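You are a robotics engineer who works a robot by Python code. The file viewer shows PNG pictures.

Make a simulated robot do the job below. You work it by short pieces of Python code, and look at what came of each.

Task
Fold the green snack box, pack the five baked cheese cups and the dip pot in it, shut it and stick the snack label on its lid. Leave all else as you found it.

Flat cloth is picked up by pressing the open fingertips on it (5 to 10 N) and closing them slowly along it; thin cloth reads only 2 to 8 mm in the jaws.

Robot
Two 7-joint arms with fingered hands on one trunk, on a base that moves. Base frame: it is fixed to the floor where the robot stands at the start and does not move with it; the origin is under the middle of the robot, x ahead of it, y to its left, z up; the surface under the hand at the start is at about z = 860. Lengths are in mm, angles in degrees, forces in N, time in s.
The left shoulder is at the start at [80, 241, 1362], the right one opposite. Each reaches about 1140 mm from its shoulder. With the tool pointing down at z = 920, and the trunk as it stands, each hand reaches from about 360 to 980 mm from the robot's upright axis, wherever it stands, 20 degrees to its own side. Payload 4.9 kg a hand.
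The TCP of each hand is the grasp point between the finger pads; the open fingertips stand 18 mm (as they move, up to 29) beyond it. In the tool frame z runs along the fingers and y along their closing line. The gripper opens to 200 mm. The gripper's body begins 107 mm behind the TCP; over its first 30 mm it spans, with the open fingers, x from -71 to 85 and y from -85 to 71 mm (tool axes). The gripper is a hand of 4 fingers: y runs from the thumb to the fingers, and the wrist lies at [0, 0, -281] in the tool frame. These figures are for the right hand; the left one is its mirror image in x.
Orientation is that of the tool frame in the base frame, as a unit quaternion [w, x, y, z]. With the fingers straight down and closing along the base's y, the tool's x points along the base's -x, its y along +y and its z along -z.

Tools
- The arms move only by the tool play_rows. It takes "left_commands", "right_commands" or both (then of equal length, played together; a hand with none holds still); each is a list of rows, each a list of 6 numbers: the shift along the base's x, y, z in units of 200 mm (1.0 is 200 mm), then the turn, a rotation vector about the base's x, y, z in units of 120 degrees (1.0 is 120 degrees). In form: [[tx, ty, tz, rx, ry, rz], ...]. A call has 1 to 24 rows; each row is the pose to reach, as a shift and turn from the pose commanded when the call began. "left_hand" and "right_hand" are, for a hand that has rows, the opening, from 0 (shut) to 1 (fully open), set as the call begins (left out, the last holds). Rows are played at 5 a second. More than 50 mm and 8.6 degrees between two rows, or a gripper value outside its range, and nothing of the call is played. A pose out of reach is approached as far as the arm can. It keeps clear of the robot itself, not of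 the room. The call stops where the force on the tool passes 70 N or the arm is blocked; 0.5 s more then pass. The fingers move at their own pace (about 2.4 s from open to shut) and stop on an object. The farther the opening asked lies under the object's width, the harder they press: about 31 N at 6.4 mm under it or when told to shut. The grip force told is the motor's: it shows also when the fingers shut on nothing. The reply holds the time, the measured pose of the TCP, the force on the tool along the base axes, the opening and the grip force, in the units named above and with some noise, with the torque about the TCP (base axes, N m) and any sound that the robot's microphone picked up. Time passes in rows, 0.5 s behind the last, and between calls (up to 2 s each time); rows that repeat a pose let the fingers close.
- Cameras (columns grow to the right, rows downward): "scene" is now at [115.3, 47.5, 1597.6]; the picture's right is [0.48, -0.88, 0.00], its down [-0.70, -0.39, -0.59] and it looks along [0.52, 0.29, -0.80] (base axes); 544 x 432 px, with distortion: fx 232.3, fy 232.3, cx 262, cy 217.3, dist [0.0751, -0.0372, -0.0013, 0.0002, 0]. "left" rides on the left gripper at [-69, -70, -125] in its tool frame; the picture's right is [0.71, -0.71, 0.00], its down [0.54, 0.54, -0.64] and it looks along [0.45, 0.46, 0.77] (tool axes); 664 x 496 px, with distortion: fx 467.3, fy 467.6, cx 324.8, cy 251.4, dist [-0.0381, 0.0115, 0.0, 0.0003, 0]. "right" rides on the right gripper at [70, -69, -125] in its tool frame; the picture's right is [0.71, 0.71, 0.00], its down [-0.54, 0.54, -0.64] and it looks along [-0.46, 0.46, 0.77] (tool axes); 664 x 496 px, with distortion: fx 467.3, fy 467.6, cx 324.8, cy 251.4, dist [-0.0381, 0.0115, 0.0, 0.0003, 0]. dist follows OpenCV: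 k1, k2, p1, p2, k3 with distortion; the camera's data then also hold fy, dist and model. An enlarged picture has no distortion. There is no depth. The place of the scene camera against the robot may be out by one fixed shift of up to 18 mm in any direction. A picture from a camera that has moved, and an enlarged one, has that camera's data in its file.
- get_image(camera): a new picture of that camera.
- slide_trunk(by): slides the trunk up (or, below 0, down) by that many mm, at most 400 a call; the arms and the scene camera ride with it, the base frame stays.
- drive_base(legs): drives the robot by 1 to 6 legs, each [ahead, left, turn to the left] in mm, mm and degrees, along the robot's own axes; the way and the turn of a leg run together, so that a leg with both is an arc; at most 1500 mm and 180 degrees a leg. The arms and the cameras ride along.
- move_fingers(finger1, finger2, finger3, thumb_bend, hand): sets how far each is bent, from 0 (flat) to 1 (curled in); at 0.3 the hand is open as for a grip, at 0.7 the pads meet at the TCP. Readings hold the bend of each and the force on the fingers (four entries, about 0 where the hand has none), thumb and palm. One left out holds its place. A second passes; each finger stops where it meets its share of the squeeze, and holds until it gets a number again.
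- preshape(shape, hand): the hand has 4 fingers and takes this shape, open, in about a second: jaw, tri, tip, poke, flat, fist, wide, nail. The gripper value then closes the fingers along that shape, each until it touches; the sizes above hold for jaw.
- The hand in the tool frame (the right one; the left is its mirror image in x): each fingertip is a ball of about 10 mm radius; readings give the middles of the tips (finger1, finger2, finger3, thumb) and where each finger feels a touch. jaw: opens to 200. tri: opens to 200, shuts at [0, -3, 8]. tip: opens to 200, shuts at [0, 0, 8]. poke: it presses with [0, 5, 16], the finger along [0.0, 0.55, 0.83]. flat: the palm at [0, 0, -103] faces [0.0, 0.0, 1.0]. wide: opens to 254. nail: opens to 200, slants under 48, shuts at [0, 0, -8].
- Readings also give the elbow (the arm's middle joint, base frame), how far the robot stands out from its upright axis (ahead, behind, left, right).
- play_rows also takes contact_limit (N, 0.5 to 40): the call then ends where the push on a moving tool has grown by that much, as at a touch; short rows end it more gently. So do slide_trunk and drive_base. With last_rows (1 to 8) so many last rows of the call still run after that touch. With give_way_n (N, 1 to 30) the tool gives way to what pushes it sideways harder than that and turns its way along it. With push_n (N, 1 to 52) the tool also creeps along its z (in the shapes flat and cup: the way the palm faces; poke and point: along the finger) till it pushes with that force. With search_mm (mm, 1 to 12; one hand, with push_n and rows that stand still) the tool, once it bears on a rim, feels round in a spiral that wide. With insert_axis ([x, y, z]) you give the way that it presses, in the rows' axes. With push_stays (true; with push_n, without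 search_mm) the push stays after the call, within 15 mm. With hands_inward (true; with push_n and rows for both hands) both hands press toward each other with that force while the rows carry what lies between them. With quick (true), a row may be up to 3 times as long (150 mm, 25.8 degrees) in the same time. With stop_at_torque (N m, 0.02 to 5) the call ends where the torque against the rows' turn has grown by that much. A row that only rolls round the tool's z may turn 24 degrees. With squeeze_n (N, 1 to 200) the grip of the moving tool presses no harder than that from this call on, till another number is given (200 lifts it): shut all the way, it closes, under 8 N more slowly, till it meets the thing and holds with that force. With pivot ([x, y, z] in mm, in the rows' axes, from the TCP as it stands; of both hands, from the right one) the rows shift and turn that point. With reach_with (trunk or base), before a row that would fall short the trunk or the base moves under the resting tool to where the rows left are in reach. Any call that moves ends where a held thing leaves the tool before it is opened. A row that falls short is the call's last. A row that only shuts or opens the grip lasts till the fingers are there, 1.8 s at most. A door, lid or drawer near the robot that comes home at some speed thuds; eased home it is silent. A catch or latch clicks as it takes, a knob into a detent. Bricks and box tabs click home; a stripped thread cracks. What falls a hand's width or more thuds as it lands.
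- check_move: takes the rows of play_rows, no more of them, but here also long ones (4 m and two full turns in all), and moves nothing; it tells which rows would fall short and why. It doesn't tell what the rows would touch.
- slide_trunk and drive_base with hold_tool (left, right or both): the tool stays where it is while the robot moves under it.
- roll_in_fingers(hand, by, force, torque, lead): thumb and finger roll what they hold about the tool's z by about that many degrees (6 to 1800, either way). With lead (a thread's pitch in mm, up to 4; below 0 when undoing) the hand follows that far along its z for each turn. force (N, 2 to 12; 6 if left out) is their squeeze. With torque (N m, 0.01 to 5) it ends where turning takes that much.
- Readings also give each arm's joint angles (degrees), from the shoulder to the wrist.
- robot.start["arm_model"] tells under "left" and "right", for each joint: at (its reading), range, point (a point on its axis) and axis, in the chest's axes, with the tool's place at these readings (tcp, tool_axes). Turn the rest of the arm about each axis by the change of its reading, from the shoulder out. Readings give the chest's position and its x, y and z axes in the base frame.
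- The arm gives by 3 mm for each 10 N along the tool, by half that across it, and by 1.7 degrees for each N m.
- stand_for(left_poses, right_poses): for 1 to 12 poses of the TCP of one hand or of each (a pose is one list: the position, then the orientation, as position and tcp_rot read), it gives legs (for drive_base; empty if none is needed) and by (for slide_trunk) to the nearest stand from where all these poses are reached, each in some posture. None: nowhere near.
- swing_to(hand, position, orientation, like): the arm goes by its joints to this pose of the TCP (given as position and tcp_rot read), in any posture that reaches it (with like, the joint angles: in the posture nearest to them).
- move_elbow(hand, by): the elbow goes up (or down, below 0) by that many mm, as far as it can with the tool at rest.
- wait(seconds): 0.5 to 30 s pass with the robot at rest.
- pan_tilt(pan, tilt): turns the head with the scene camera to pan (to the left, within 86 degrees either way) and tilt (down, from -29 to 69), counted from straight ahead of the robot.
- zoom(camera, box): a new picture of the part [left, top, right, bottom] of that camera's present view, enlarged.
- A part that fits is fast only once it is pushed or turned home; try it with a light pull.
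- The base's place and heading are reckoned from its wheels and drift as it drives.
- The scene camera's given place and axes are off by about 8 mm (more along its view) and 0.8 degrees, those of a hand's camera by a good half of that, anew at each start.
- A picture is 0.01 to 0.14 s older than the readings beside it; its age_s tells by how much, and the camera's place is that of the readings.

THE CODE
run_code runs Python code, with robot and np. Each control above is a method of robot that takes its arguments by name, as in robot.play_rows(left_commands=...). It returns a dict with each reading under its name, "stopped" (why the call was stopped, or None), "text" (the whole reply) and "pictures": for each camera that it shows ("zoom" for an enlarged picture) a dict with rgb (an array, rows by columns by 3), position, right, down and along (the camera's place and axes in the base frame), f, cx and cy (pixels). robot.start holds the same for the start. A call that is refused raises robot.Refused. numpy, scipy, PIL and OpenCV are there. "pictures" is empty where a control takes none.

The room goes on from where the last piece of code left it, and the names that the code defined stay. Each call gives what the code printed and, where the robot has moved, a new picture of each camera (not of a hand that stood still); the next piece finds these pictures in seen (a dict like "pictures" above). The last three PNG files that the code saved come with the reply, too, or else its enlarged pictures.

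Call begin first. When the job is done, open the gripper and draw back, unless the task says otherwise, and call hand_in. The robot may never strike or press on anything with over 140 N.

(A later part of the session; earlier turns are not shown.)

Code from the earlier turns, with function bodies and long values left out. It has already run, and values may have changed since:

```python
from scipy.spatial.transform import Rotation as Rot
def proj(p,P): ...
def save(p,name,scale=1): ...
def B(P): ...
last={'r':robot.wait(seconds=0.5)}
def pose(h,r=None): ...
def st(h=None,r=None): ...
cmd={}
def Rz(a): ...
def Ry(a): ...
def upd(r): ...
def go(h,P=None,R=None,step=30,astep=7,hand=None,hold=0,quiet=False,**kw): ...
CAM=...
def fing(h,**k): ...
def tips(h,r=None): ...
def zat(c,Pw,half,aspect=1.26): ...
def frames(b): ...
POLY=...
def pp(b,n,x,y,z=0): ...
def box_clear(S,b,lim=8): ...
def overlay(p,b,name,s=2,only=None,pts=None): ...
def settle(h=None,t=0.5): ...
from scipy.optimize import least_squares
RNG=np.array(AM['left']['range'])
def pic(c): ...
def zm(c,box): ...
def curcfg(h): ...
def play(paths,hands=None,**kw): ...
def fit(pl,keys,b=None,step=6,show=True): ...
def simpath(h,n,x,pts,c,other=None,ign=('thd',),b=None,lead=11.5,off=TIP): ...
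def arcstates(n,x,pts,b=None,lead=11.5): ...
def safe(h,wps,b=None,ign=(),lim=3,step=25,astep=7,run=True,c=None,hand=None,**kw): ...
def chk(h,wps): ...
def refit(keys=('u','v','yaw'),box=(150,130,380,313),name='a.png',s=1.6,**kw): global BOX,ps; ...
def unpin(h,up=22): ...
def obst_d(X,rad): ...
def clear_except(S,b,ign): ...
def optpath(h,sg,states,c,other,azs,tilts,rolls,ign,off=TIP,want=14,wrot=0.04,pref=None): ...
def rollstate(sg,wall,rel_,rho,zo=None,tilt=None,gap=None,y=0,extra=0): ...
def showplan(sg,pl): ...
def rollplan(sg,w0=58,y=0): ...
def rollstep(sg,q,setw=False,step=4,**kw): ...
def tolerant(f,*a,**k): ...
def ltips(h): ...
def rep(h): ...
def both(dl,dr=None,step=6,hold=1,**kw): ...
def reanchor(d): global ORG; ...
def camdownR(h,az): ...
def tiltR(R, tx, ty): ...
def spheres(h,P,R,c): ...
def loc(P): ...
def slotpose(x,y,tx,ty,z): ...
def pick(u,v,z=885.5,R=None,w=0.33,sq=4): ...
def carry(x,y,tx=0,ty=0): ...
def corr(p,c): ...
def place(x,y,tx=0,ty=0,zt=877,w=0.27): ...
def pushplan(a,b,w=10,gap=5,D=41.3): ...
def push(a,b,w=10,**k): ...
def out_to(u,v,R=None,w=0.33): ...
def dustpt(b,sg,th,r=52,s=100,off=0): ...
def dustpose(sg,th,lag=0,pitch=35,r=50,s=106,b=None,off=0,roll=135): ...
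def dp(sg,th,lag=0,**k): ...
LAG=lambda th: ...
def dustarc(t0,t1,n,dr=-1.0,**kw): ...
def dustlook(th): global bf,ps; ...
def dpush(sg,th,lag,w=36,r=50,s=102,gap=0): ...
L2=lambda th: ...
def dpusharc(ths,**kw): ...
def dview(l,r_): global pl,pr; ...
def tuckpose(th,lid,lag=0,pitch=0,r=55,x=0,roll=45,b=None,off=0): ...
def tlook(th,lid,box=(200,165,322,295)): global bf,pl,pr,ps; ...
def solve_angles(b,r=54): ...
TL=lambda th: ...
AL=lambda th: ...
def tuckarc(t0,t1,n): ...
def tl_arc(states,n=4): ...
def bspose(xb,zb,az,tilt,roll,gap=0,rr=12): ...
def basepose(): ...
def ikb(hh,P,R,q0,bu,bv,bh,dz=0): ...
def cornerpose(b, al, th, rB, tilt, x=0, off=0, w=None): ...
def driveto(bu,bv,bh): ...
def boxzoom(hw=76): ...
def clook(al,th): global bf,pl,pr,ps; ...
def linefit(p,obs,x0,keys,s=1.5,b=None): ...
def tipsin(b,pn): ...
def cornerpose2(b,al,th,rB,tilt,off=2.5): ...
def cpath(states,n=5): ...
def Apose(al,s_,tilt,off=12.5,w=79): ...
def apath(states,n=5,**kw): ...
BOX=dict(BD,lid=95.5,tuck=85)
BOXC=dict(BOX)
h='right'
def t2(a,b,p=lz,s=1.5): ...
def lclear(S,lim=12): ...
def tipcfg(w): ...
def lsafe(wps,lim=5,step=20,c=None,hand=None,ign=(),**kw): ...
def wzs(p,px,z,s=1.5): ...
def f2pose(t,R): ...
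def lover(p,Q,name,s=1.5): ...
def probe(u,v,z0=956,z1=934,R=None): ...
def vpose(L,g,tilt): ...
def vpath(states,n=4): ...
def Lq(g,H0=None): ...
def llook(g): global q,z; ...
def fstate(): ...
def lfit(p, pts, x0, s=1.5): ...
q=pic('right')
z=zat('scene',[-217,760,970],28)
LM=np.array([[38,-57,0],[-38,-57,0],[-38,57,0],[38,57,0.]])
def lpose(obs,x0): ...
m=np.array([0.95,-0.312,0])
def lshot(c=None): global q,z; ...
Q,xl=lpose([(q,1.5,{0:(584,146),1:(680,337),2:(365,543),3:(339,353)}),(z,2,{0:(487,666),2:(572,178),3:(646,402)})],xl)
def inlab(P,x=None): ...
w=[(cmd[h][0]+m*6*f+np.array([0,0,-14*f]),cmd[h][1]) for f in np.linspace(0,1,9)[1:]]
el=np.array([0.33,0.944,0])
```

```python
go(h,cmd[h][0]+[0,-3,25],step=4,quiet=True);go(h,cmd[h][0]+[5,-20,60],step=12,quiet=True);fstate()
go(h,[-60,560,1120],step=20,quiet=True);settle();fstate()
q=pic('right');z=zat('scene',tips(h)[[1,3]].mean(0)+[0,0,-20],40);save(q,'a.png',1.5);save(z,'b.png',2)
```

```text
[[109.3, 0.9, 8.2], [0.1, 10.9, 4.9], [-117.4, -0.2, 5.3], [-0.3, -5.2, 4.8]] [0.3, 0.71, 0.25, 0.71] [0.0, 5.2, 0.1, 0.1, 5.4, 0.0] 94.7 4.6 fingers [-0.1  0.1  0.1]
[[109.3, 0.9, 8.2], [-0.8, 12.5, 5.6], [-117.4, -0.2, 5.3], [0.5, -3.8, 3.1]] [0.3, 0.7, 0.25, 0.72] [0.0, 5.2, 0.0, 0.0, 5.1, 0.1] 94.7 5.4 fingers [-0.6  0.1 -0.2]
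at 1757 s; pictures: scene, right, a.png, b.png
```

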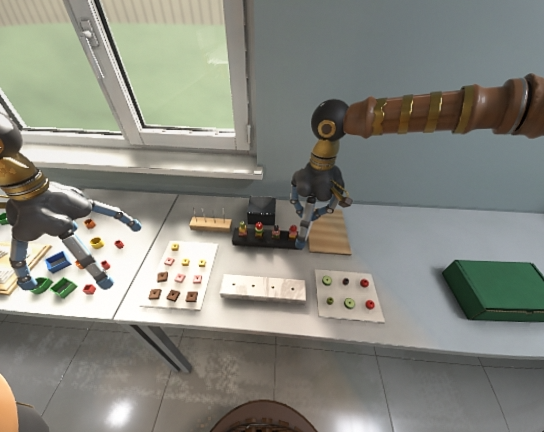

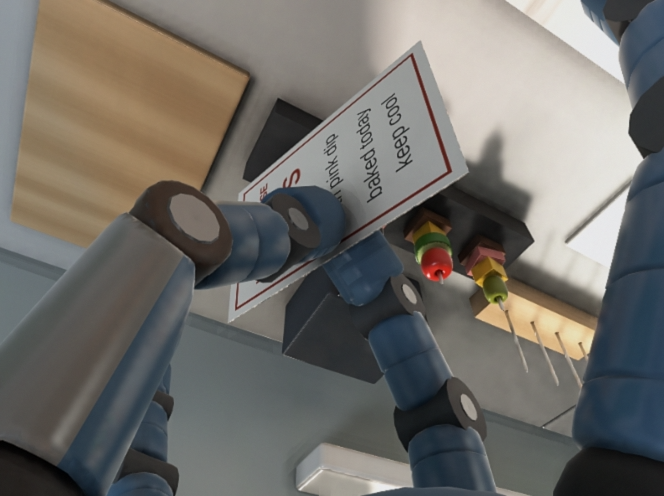

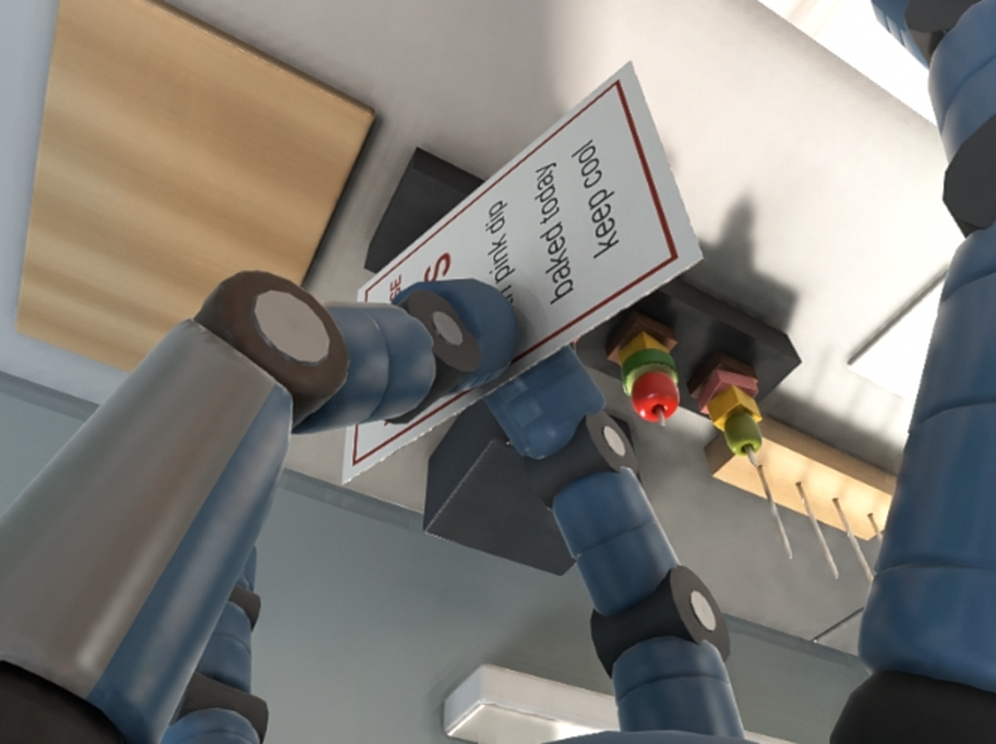

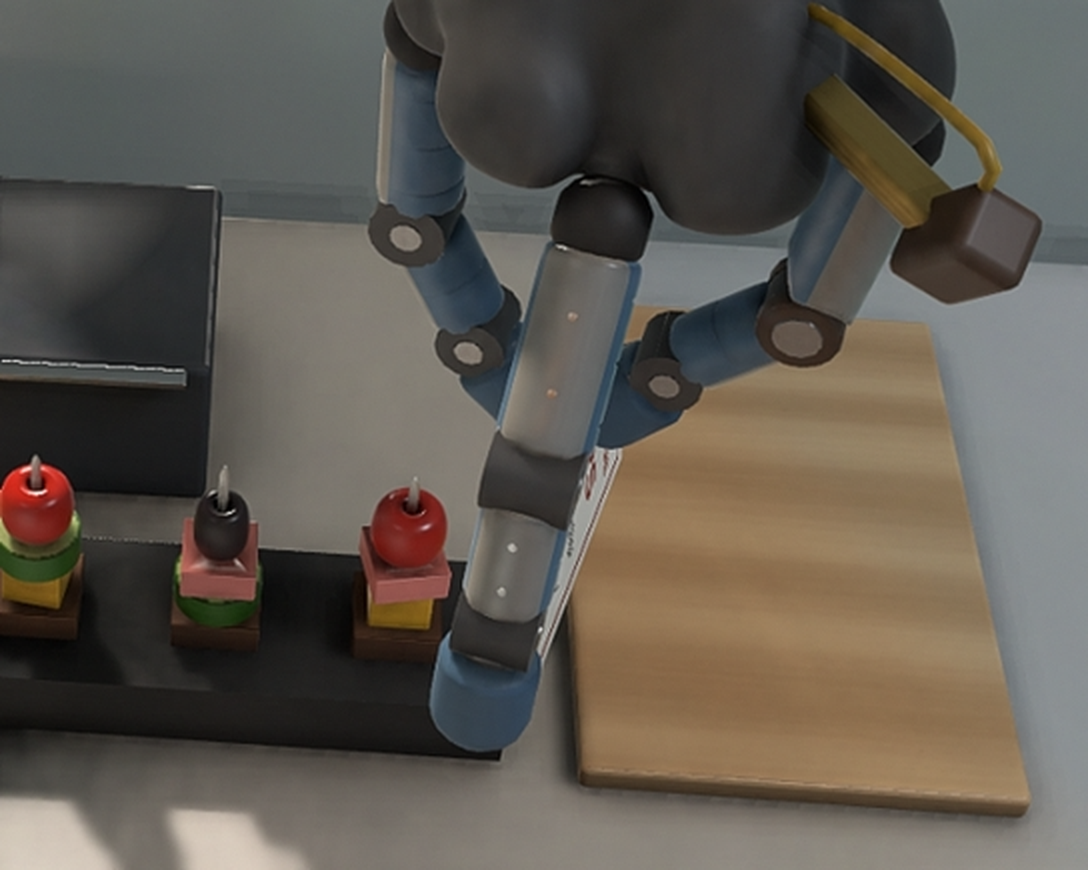

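```python
settle(t=2);fstate()
q=pic('right')
P_,R_=pose(h)
# label pose in the tool frame from three corners plus the pinch plane
def lhand(q,pts,x0,s=1.5):
    P_,R_=pose(h);tt=np.array(last['r']['right_fingertips']);mid=(tt[1]+tt[3])/2
    def Qt(x): return x[:3]+LM@Rot.from_rotvec(x[3:]).as_matrix().T
    def f(x):
        o=[(proj(q,B(P_+R_@Qt(x)[k]))[0]+.5)*s-.5-np.array(v) for k,v in pts.items()]
        n=Rot.from_rotvec(x[3:]).as_matrix()[:,2];return np.r_[np.concatenate(o),(mid-x[:3])@n*2]
    s_=least_squares(f,x0);Rl=Rot.from_rotvec(s_.x[3:]).as_matrix();print('centre',s_.x[:3],'across',Rl[:,0].round(3).tolist(),'long',Rl[:,1].round(3).tolist(),'normal',Rl[:,2].round(3).tolist(),'res',s_.fun.round(1),'pinch in label',(mid-s_.x[:3])@Rl);return s_.x
x0=np.r_[[-8,3,25],Rot.from_matrix(np.array([[0,-1,0],[0,0,-1],[1,0,0.]])).as_rotvec()]
xh=lhand(q,{0:(631,61),1:(703,259),2:(342,484),3:(358,291)},x0)
save(q,'a.png',1.5)
def labpose(x,y,psi,gap,b=None,yaw=0):
    # label centre would land at box (x,y); tilted by psi about its right long edge, that edge gap above the lid
    b=b or BOX;F=frames(b)['lid'];n=-F[:3,2];ey=-F[:3,1];ex=np.cross(ey,n);Rf=np.stack([ex,ey,n],1)@Rz(yaw)
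    s0=least_squares(lambda s:loc(pp(b,'lid',0,s[0],-1.5))[1]-y,[80]).x[0]
    c=pp(b,'lid',0,s0,-1.5)+ex*x+n*gap;e=c+Rf[:,0]*38
    Rl=Rf@Rot.from_rotvec([0,np.radians(psi),0]).as_matrix();cl=e-Rl[:,0]*38
    Rt=Rot.from_rotvec(xh[3:]).as_matrix();R=Rl@Rt.T;return cl-R@xh[:3],R
BOX=dict(BOXC)
for psi in (20,25,30,35):
    P,R=labpose(19,0,psi,0);print(psi,P,R[:,2].round(2).tolist(),R@CAM[h][0],box_clear(spheres(h,P,R,curcfg(h)),BOX,15))
P,R=labpose(19,0,28,0)
for bu,bv,bh in [(-150,-75,0),(-150,-50,-30),(-100,-40,-45),(-200,-40,-45),(-200,-30,-60),(-100,-30,-60),(0,-30,-60),(-100,-30,-80)]:
    best=None
    for q0 in ([20,60,-90,60,90,-80,0],[20,20,-20,60,90,-60,0],[30,-20,0,60,-90,-60,-90],[30,30,-40,70,-60,-70,90],[30,30,-40,70,-60,-70,-150]):
        qq_,e=ikb(h,P,R,q0,bu,bv,bh);mg=np.minimum(qq_-RNG[:,0],RNG[:,1]-qq_).min()
        if best is None or mg-e>best[0]: best=(round(mg-e),np.round(qq_).astype(int).tolist(),round(e))
    print(bu,bv,bh,best)
```

```text
[[109.3, 0.9, 8.2], [-0.8, 12.5, 5.6], [-117.4, -0.2, 5.3], [0.5, -3.8, 3.1]] [0.3, 0.7, 0.25, 0.72] [0.1, 5.3, 0.1, 0.1, 5.1, 0.0] 94.7 5.3 fingers [0.5 0.4 0.1]
centre [-1.8 -1.5 37.1] across [0.108, -0.181, 0.978] long [-0.994, -0.021, 0.106] normal [0.001, -0.983, -0.182] res [-0.1  0.2 -0.  -0.2 -0.3  0.6  0.3 -0.6  0.4] pinch in label [-32.9  -5.2   0.2]
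20 [555.  479.5 968.4] [0.85, 0.16, -0.5] [-60.9 -87.7 117.8] {'lid': (-6.4, 'f2p'), 'dl': (11.7, 'f2p'), 'sl': (12.1, 'f2p'), 'al': (9.9, 'f2p'), 'il': (9.9, 'f2p')}
25 [557.9 479.5 974.2] [0.8, 0.16, -0.57] [-50.2 -87.4 123. ] {'lid': (5.2, 'f2p')}
30 [561.3 479.5 979.8] [0.75, 0.16, -0.64] [-39.1 -86.9 127.3] {}
35 [565.2 479.5 985. ] [0.69, 0.16, -0.71] [-27.6 -86.5 130.5] {}
-150 -75 0 (27, [29, 14, 1, 114, -36, -88, -138], 0)
-150 -50 -30 (26, [1, 24, -10, 98, -37, -89, -129], 0)
-100 -40 -45 (29, [-32, 29, 9, 91, 135, 85, 51], 0)
-200 -40 -45 (33, [-11, 34, -10, 83, -34, -82, -127], 0)
-200 -30 -60 (39, [-26, 42, -9, 69, -34, -76, -124], 0)
-100 -30 -60 (30, [-46, 36, 11, 79, 134, 79, 52], 0)
0 -30 -60 (27, [-50, 32, 5, 86, 133, 88, 57], 0)
-100 -30 -80 (36, [-42, 49, -29, 59, -24, -79, -111], 0)
at 1759 s; pictures: scene, a.png
```

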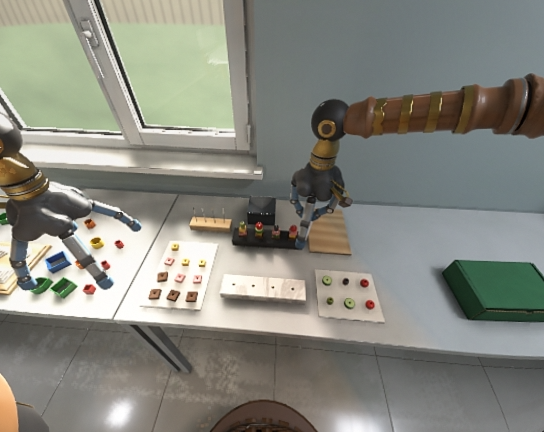

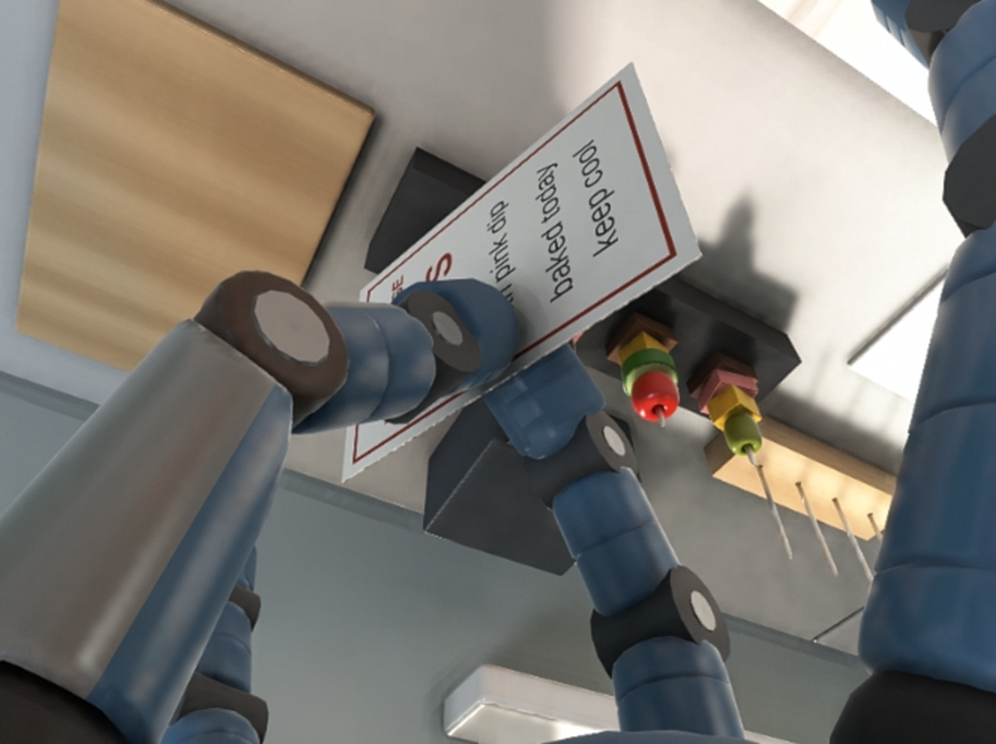

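```python
driveto(-90,-60,-28)
r=upd(robot.pan_tilt(pan=-10,tilt=42));fstate();st(h)
refit(keys=('u','v','yaw'),box=boxzoom(50),s=1.6)
P,R=labpose(19,0,27,60)
print(chk(h,[([400,480,1080],cmd[h][1]),(P,R)]))
```

```text
base [-90.1 -63.    0. ] 16.2
(array([-90.1, -63. ,   0. ]), -27.7)
[[109.3, 0.9, 8.2], [-0.8, 12.5, 5.6], [-117.4, -0.2, 5.3], [0.5, -3.8, 3.1]] [0.3, 0.7, 0.25, 0.72] [0.2, 5.2, 0.0, 0.1, 5.2, 0.0] 94.7 5.3 fingers [-0.2 -0.9  0.2]
right P [ 285.5  454.5 1120.7] z [0.0, -0.0, -1.0] y [-0.7, 0.71, -0.0] F [-0.2 -0.9  0.2] w 94.7 g 5.3 J [36.3, 108.8, -98.8, 109.1, 105.0, -76.1, -2.5] elb [ 524.3  125.3 1492.5]
fit {'u': 557.5, 'v': 485.9, 'yaw': 2.7}
every row is in reach (of 7 rows)
right fingertips at the last pose, as now bent (base frame): [[674.0, -167.0, 1023.0], [734.0, -75.0, 1023.0], [811.0, 12.0, 1042.0], [739.0, -80.0, 1037.0]]
at 1764 s; pictures: scene, right, left, a.png
```

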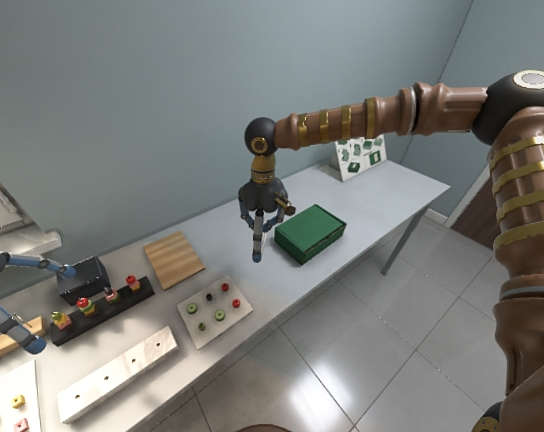

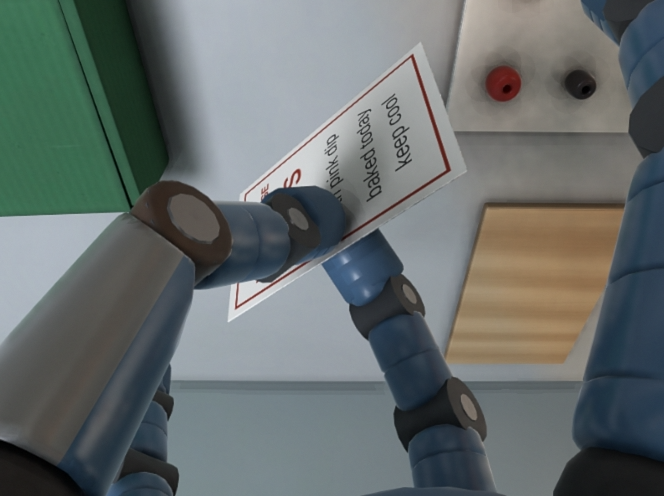

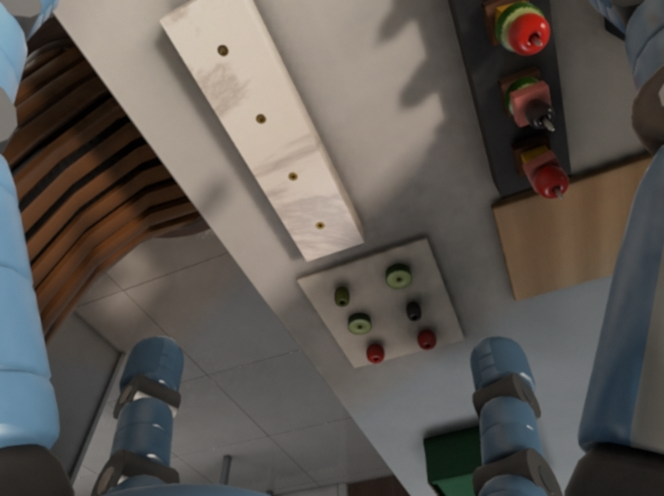

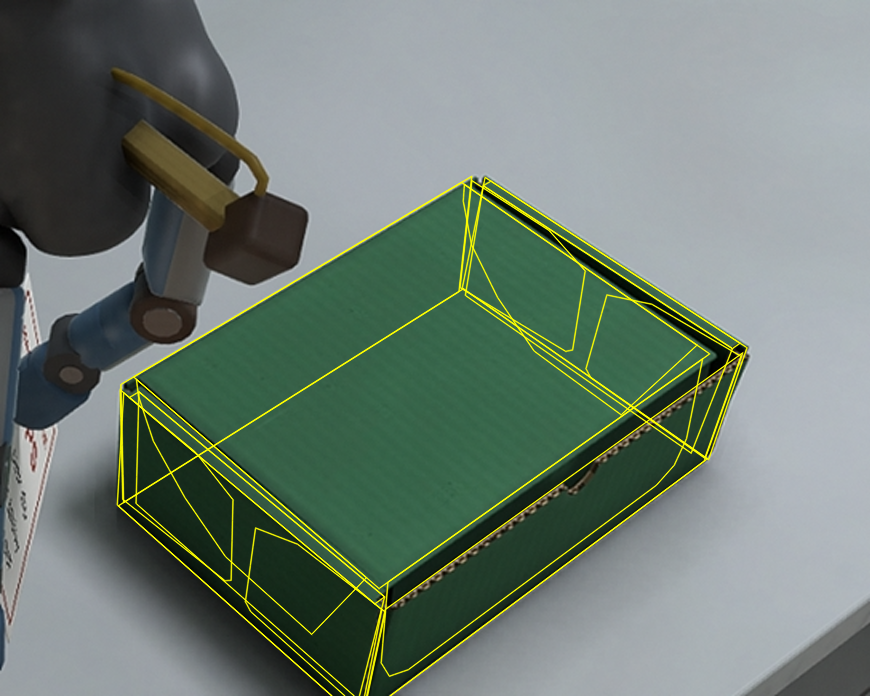

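```python
settle(); st('right'); print(tips('right').round(1))
p=pic('scene'); save(p,'s.png',2)
q=pic('right'); save(q,'r.png',1.5)
ps=zm('scene',boxzoom()); overlay(ps,BOX,'a.png',s=1.6)
```

```text
right P [ 285.6  454.5 1120.7] z [0.0, -0.0, -1.0] y [-0.7, 0.71, -0.0] F [ 0.2 -0.6 -0.2] w 94.7 g 5.4 J [36.3, 108.8, -98.8, 109.1, 105.0, -76.1, -2.5] elb [ 524.3  125.3 1492.5]
[[ 207.2  378.4 1112.3]
 [ 277.4  464.  1115.1]
 [ 369.3  536.8 1115.6]
 [ 287.9  451.5 1117.6]]
at 1764 s; pictures: scene, s.png, r.png, a.png
```

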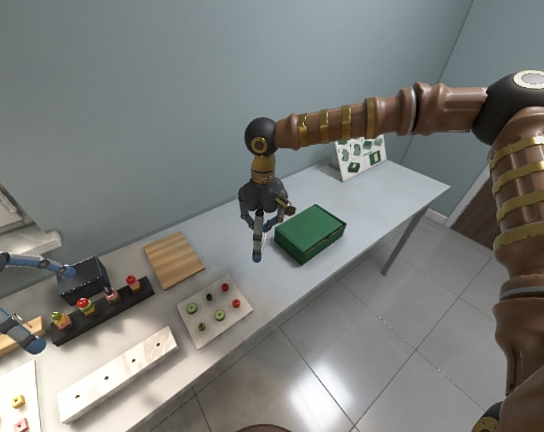

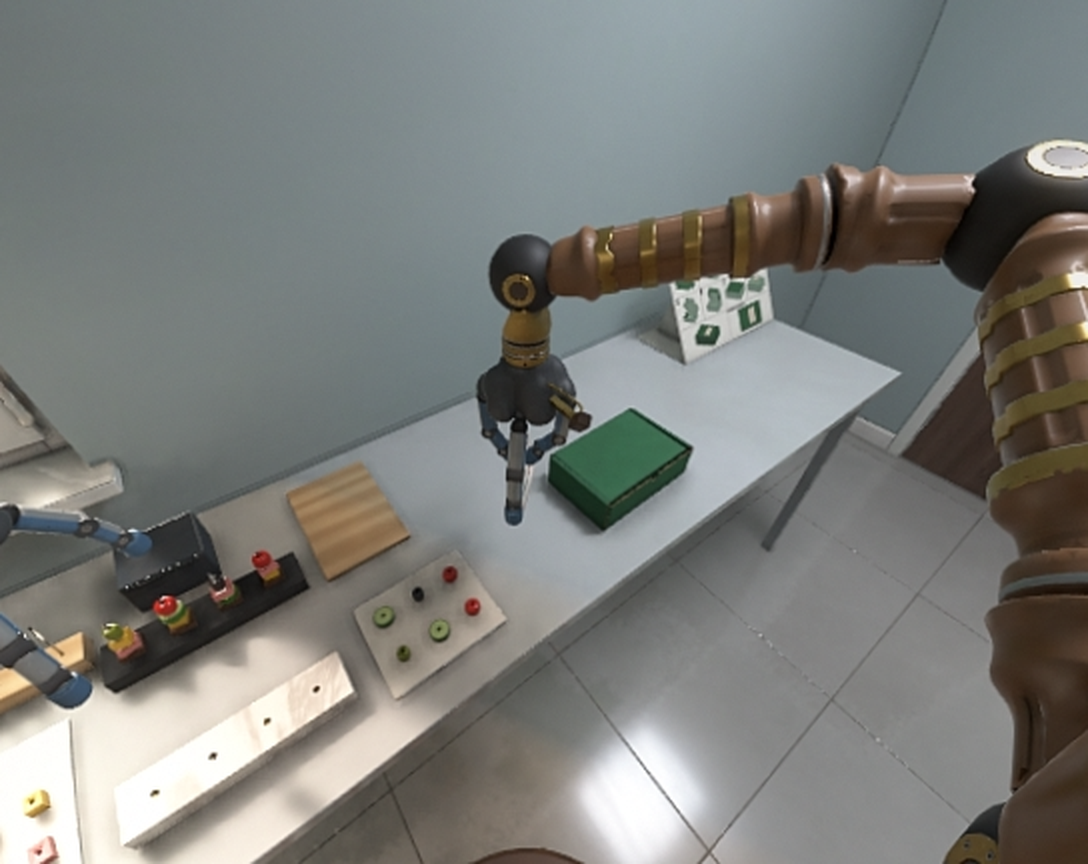

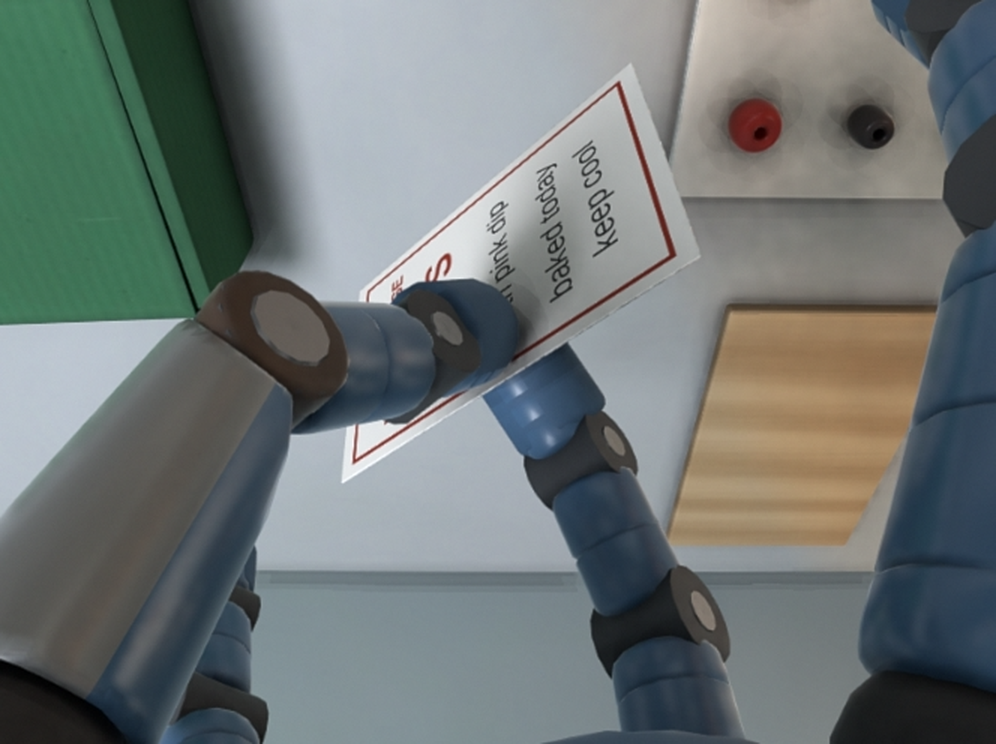

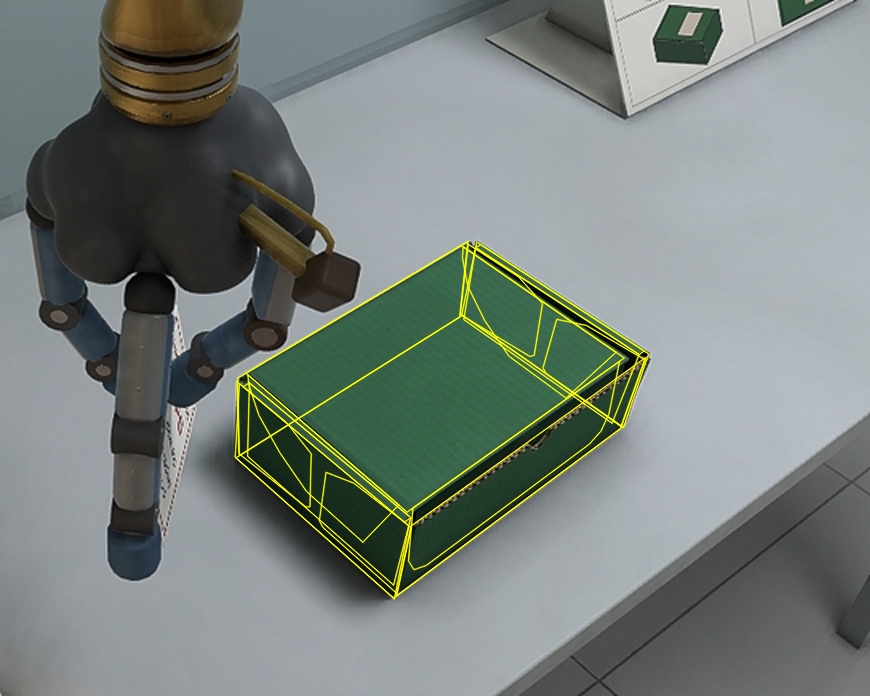

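```python
P1,R1=labpose(19,0,27,60); print(P1, R1.round(2))
print(chk(h,[([400,480,1080],cmd[h][1]),(P1,R1)]))
z=zm('scene',(330,125,400,185)); save(z,'z.png',1.3)
```

```text
[ 551.   477.  1036.5] [[ 0.1 -0.6  0.8]
 [-1.  -0.   0.2]
 [-0.1 -0.8 -0.6]]
every row is in reach (of 7 rows)
right fingertips at the last pose, as now bent (base frame): [[674.0, -167.0, 1023.0], [734.0, -75.0, 1023.0], [811.0, 12.0, 1042.0], [739.0, -80.0, 1037.0]]
at 1764 s; pictures: scene, z.png
```

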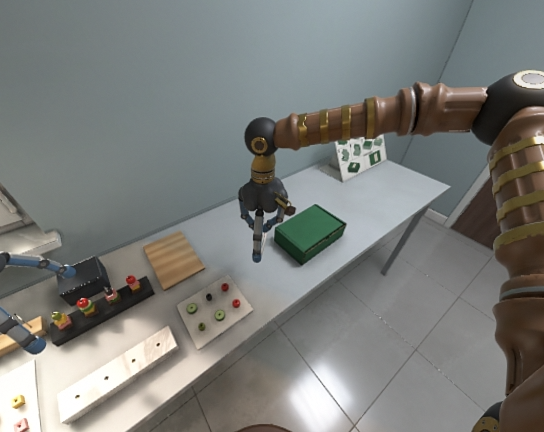

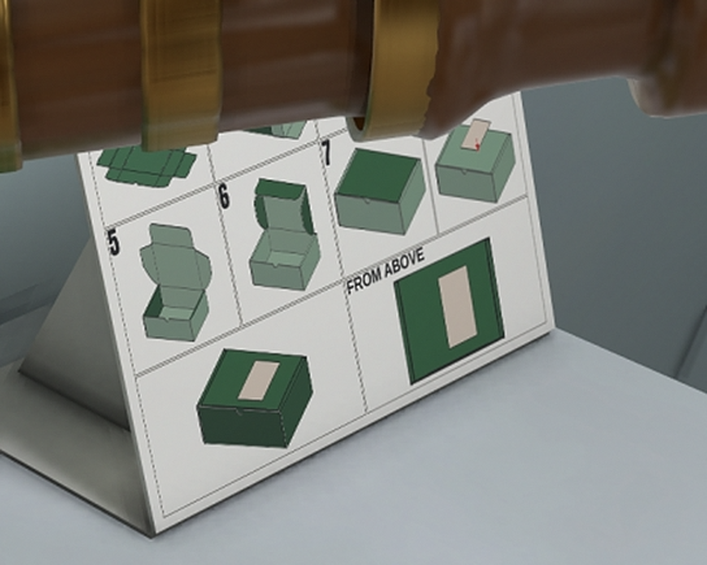

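```python
P1,R1=labpose(19,0,27,90)
r=tolerant(safe,h,[([400,480,1120],cmd[h][1]),(P1,R1)],step=20,astep=5)
settle(); st(h); print(tips(h).round(1), last['r']['right_finger forces'])
q=pic('right'); save(q,'r.png',1.5)
ps=zm('scene',boxzoom()); overlay(ps,BOX,'a.png',s=1.6,only=['lid'])
```

```text
right P [ 551.   476.4 1067. ] z [0.78, 0.16, -0.6] y [-0.61, -0.03, -0.8] F [-0.   0.1 -0.8] w 94.7 g 5.6 J [34.3, 106.4, -120.5, 109.1, 52.9, -89.5, -41.3] elb [ 526.6  134.4 1460.5]
[[ 572.7  369.9 1053. ]
 [ 547.7  477.8 1053.8]
 [ 538.2  593.1 1072.9]
 [ 555.8  476.5 1068.1]] [0.1, 5.2, 0.0, 0.0, 5.2, 0.0]
at 1769 s; pictures: scene, right, r.png, a.png
```

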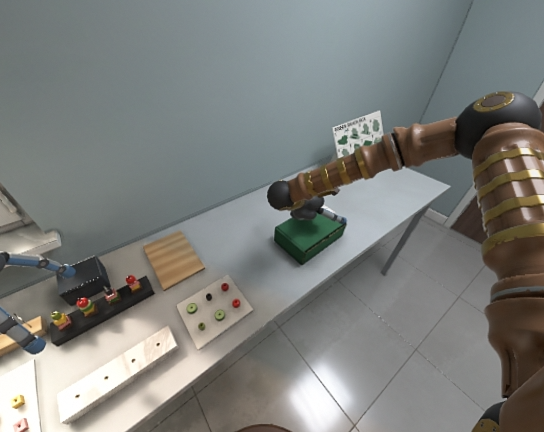

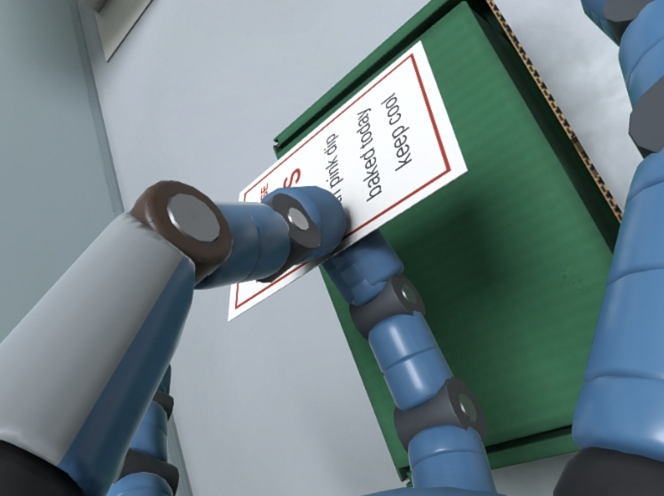

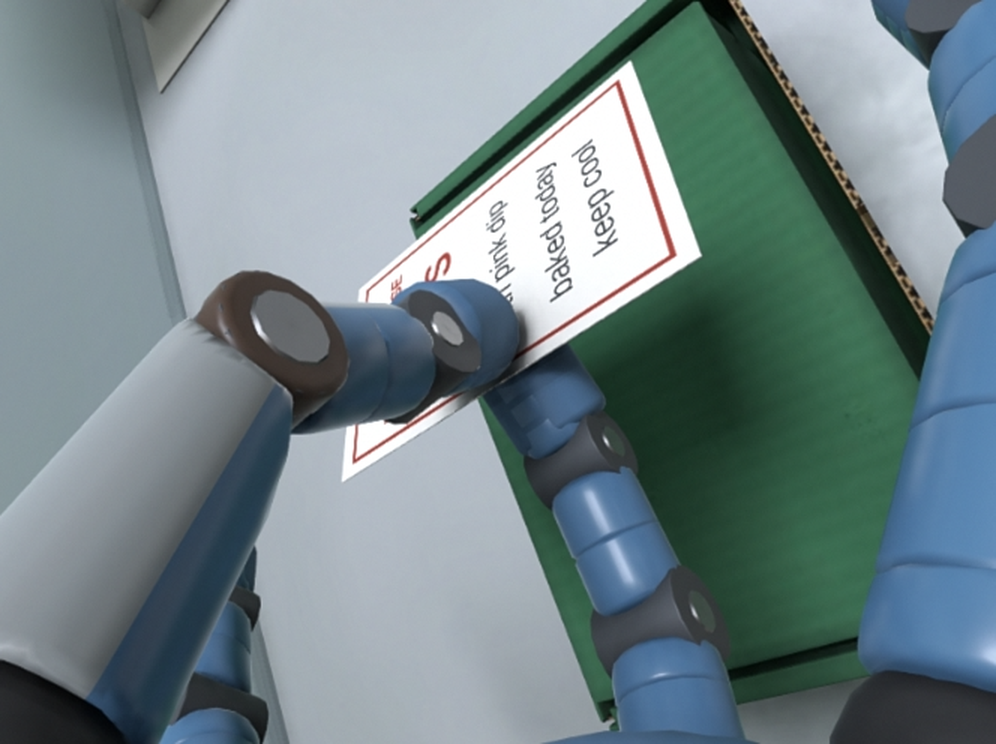

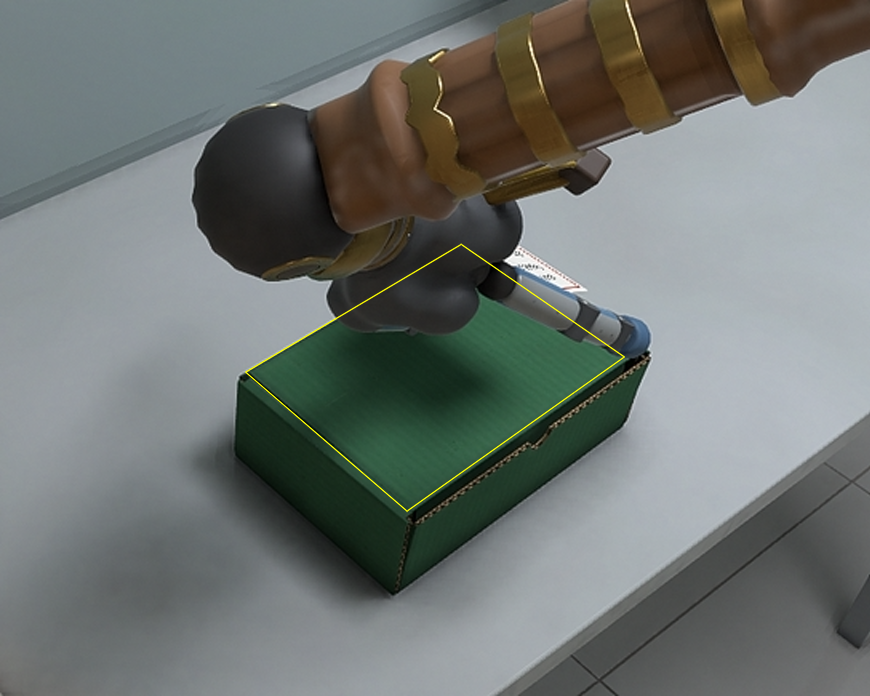

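```python
overlay(q,BOX,'r.png',s=1.5,only=['lid','front','sl','sr'])
P_,R_=pose(h)
Q=P_+(xh[:3]+LM@Rot.from_rotvec(xh[3:]).as_matrix().T)@R_.T
print(Q.round(1),[loc(x).round(1).tolist() for x in Q])
z=zat('scene',Q.mean(0),26); lover(z,Q,'z.png',1.5)
```

```text
[[ 617.4  429.5 1027.2]
 [ 549.7  425.2 1061.6]
 [ 544.1  539.  1064.9]
 [ 611.7  543.3 1030.5]] [[57.1, -59.1, 165.7], [-10.7, -60.3, 200.1], [-10.9, 53.7, 203.4], [56.9, 54.8, 169.0]]
at 1769 s; pictures: r.png, z.png
```

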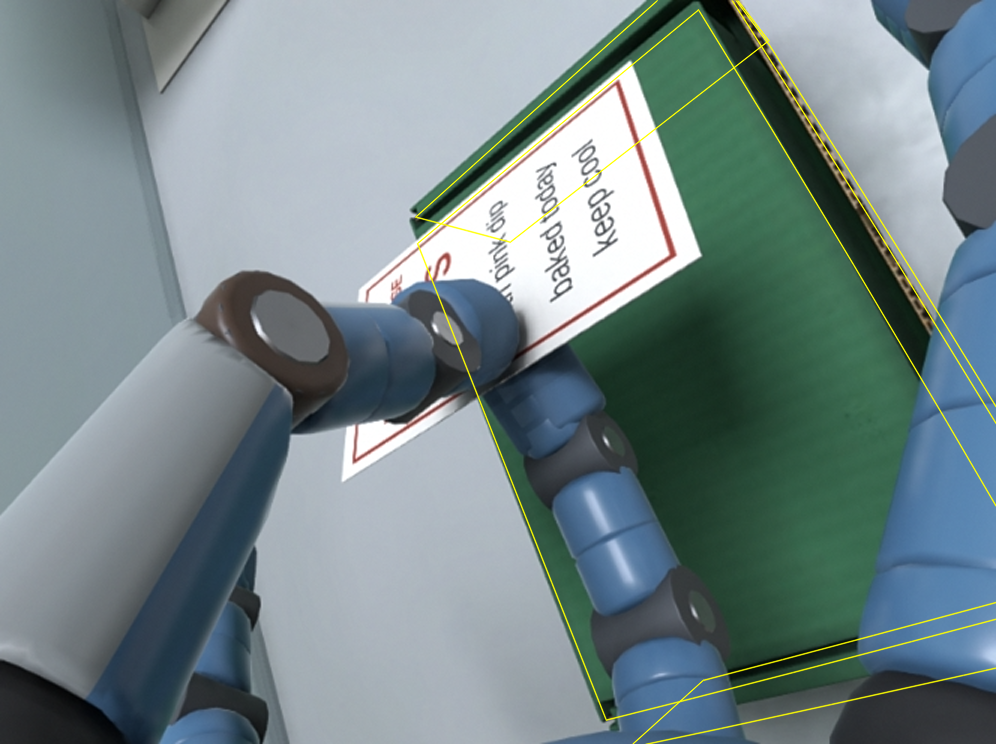

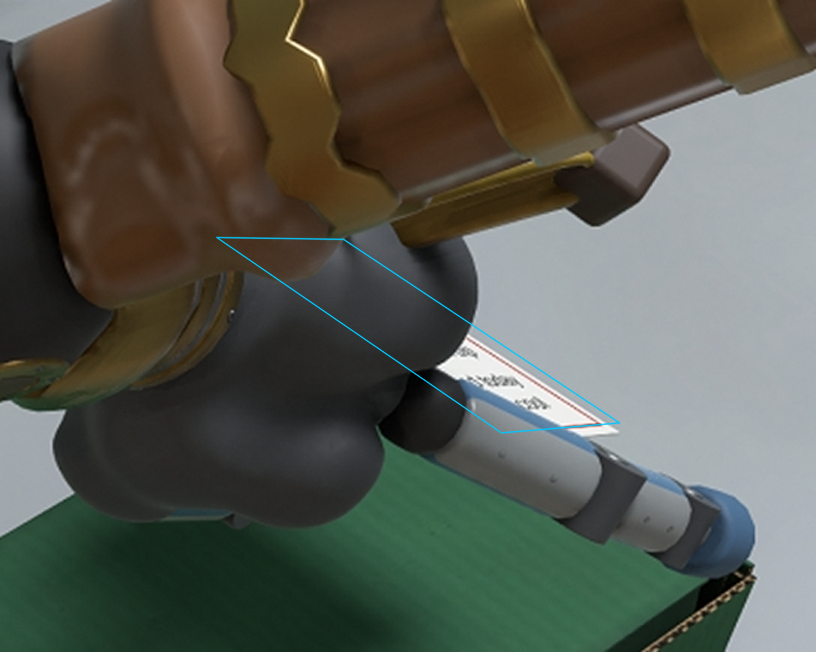

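```python
print(t2((631,62),(620,433),p=(q,z),s=1.5), Q[0])
print({k:np.round(v,1).tolist() for k,v in POLY.items() if k in('lid','base','tuck','front','back')})
for psi in (20,24,27,30):
    Pp,Rp=labpose(19,0,psi,0); print(psi,Pp,box_clear(spheres(h,Pp,Rp,curcfg(h)),BOX,25))
```

```text
(array([ 618.6,  429.5, 1022. ]), array([0.6, 0.6])) [ 617.4  429.5 1027.2]
{'base': [[-126.5, -81.8], [126.5, -81.8], [126.5, 81.8], [-126.5, 81.8]], 'front': [[-124, 0], [124, 0], [124, 77], [-124, 77]], 'back': [[-123, 0], [123, 0], [123, 78], [-123, 78]], 'lid': [[-115.0, 0.0], [115.0, 0.0], [115.0, 159.5], [-115.0, 159.5]], 'tuck': [[-109.5, 0.0], [109.5, 0.0], [109.5, 52.0], [103.0, 66.0], [90.0, 71.5], [-90.0, 71.5], [-103.0, 66.0], [-109.5, 52.0]]}
20 [546.7 478.7 968.4] {'front': (24.4, 'f1d'), 'lid': (-6.4, 'f2p'), 'efl': (20.6, 'f2p'), 'dl': (11.7, 'f2p'), 'sl': (12.1, 'f2p'), 'al': (9.9, 'f2p'), 'il': (9.9, 'f2p')}
24 [549.  478.7 973.1] {'lid': (2.9, 'f2p'), 'dl': (22.9, 'f2p'), 'sl': (23.8, 'f2p'), 'al': (21.3, 'f2p'), 'il': (21.3, 'f2p')}
27 [550.9 478.7 976.5] {'lid': (9.8, 'f2p')}
30 [553.  478.7 979.8] {'lid': (16.6, 'f2p')}
at 1769 s; pictures: none, as the robot has not moved
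```

```python
P_,R_=pose(h)
Rl0=R_@Rot.from_rotvec(xh[3:]).as_matrix(); x0=np.r_[P_+R_@xh[:3],Rot.from_matrix(Rl0).as_rotvec()]
Qw,xw=lpose([(q,1.5,{0:(631,62),1:(701,256),2:(342,482)}),(z,1.5,{0:(620,433)})],x0)
print(Qw.round(1)); print([loc(x).round(1).tolist() for x in Qw])
Rl=Rot.from_rotvec(xw[3:]).as_matrix(); tt=tips(h); print('f2,th in label',((tt[[1,3]]-xw[:3])@Rl).round(1))
lover(q,Qw,'r.png'); lover(z,Qw,'z.png')
```

```text
centre [ 580.5  483.9 1042.7] normal [0.46, 0.0, 0.89] long [-0.05, 1.0, 0.02] res [ 1. -1.  0. -0.  0. -1. -3. -1.]
[[ 617.   429.  1023.9]
 [ 549.6  424.9 1058.8]
 [ 544.1  538.8 1061.5]
 [ 611.5  542.8 1026.6]]
[[56.7, -59.6, 162.4], [-10.8, -60.5, 197.3], [-10.9, 53.5, 200.0], [56.6, 54.4, 165.1]]
f2,th in label [[-34.5  -4.3  -5.3]
 [-34.   -5.6  11.2]]
at 1769 s; pictures: r.png, z.png
```

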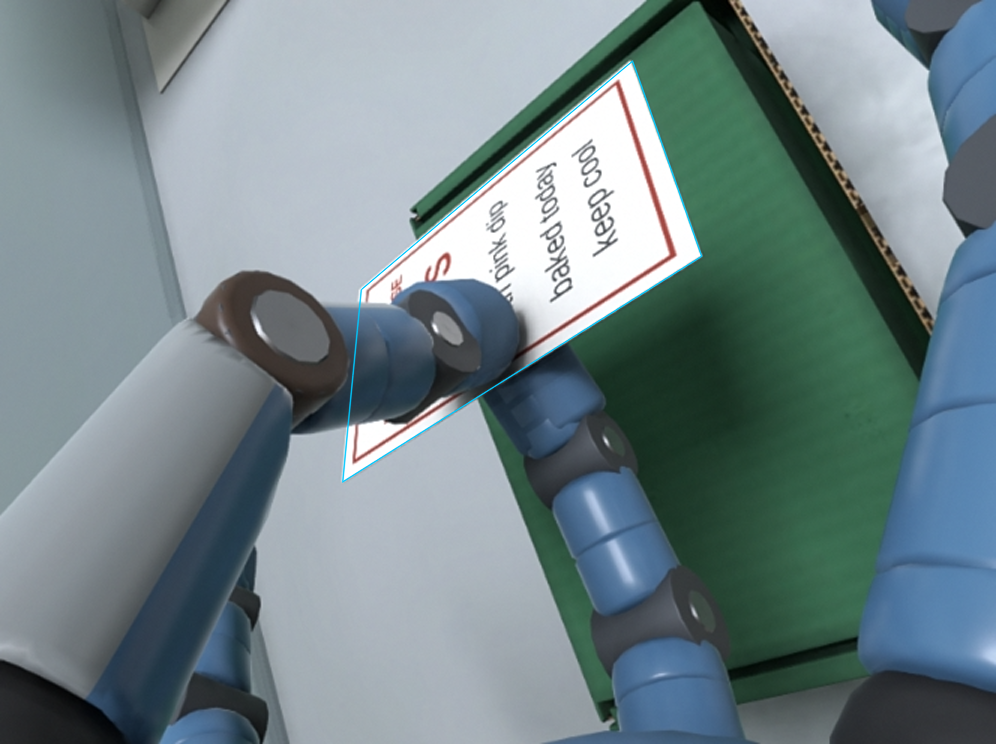

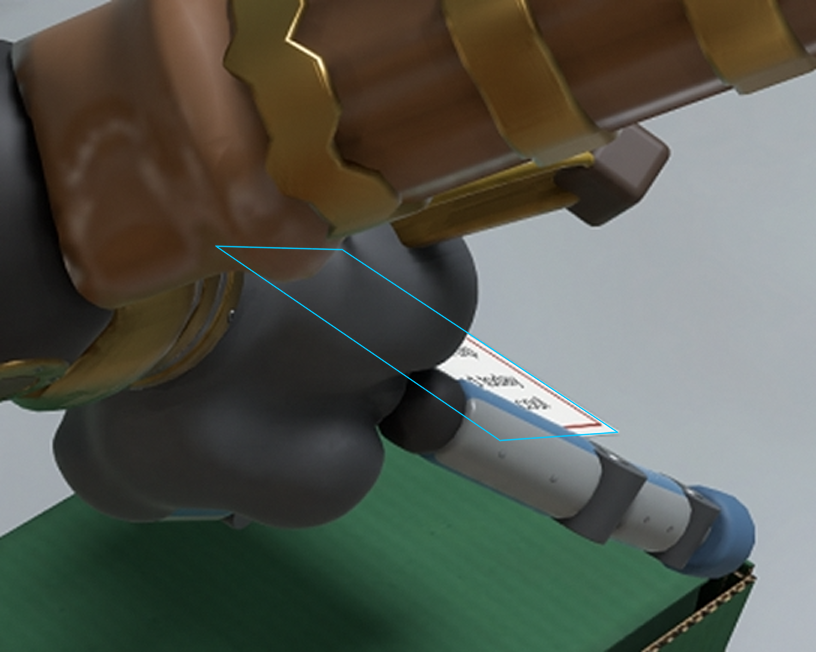

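```python
P1,R1=labpose(17,0,26,22)
r=tolerant(safe,h,[(P1,R1)],step=15,astep=4)
settle(); st(h); print(tips(h).round(1), last['r']['right_finger forces'])
q=pic('right'); bb=fit(q,['u','v','yaw']); overlay(q,bb,'r.png',s=1.5,only=['lid','front','sl','sr','back'])
ps=zm('scene',boxzoom(60)); overlay(ps,BOX,'a.png',s=1.6,only=['lid'])
```

```text
right P [548.1 477.3 997.7] z [0.79, 0.16, -0.59] y [-0.59, -0.03, -0.8] F [ 0.2 -0.6  0.1] w 94.7 g 5.1 J [31.8, 99.8, -124.6, 105.7, 47.4, -89.9, -38.4] elb [ 525.9  157.  1410.2]
[[ 570.   370.8  984.4]
 [ 545.   478.6  984.4]
 [ 535.3  594.  1003. ]
 [ 552.9  477.5  998.9]] [0.0, 5.2, 0.0, 0.0, 5.2, 0.0]
fit {'u': 560.5, 'v': 488.9, 'yaw': 2.9}
at 1771 s; pictures: scene, right, r.png, a.png
```

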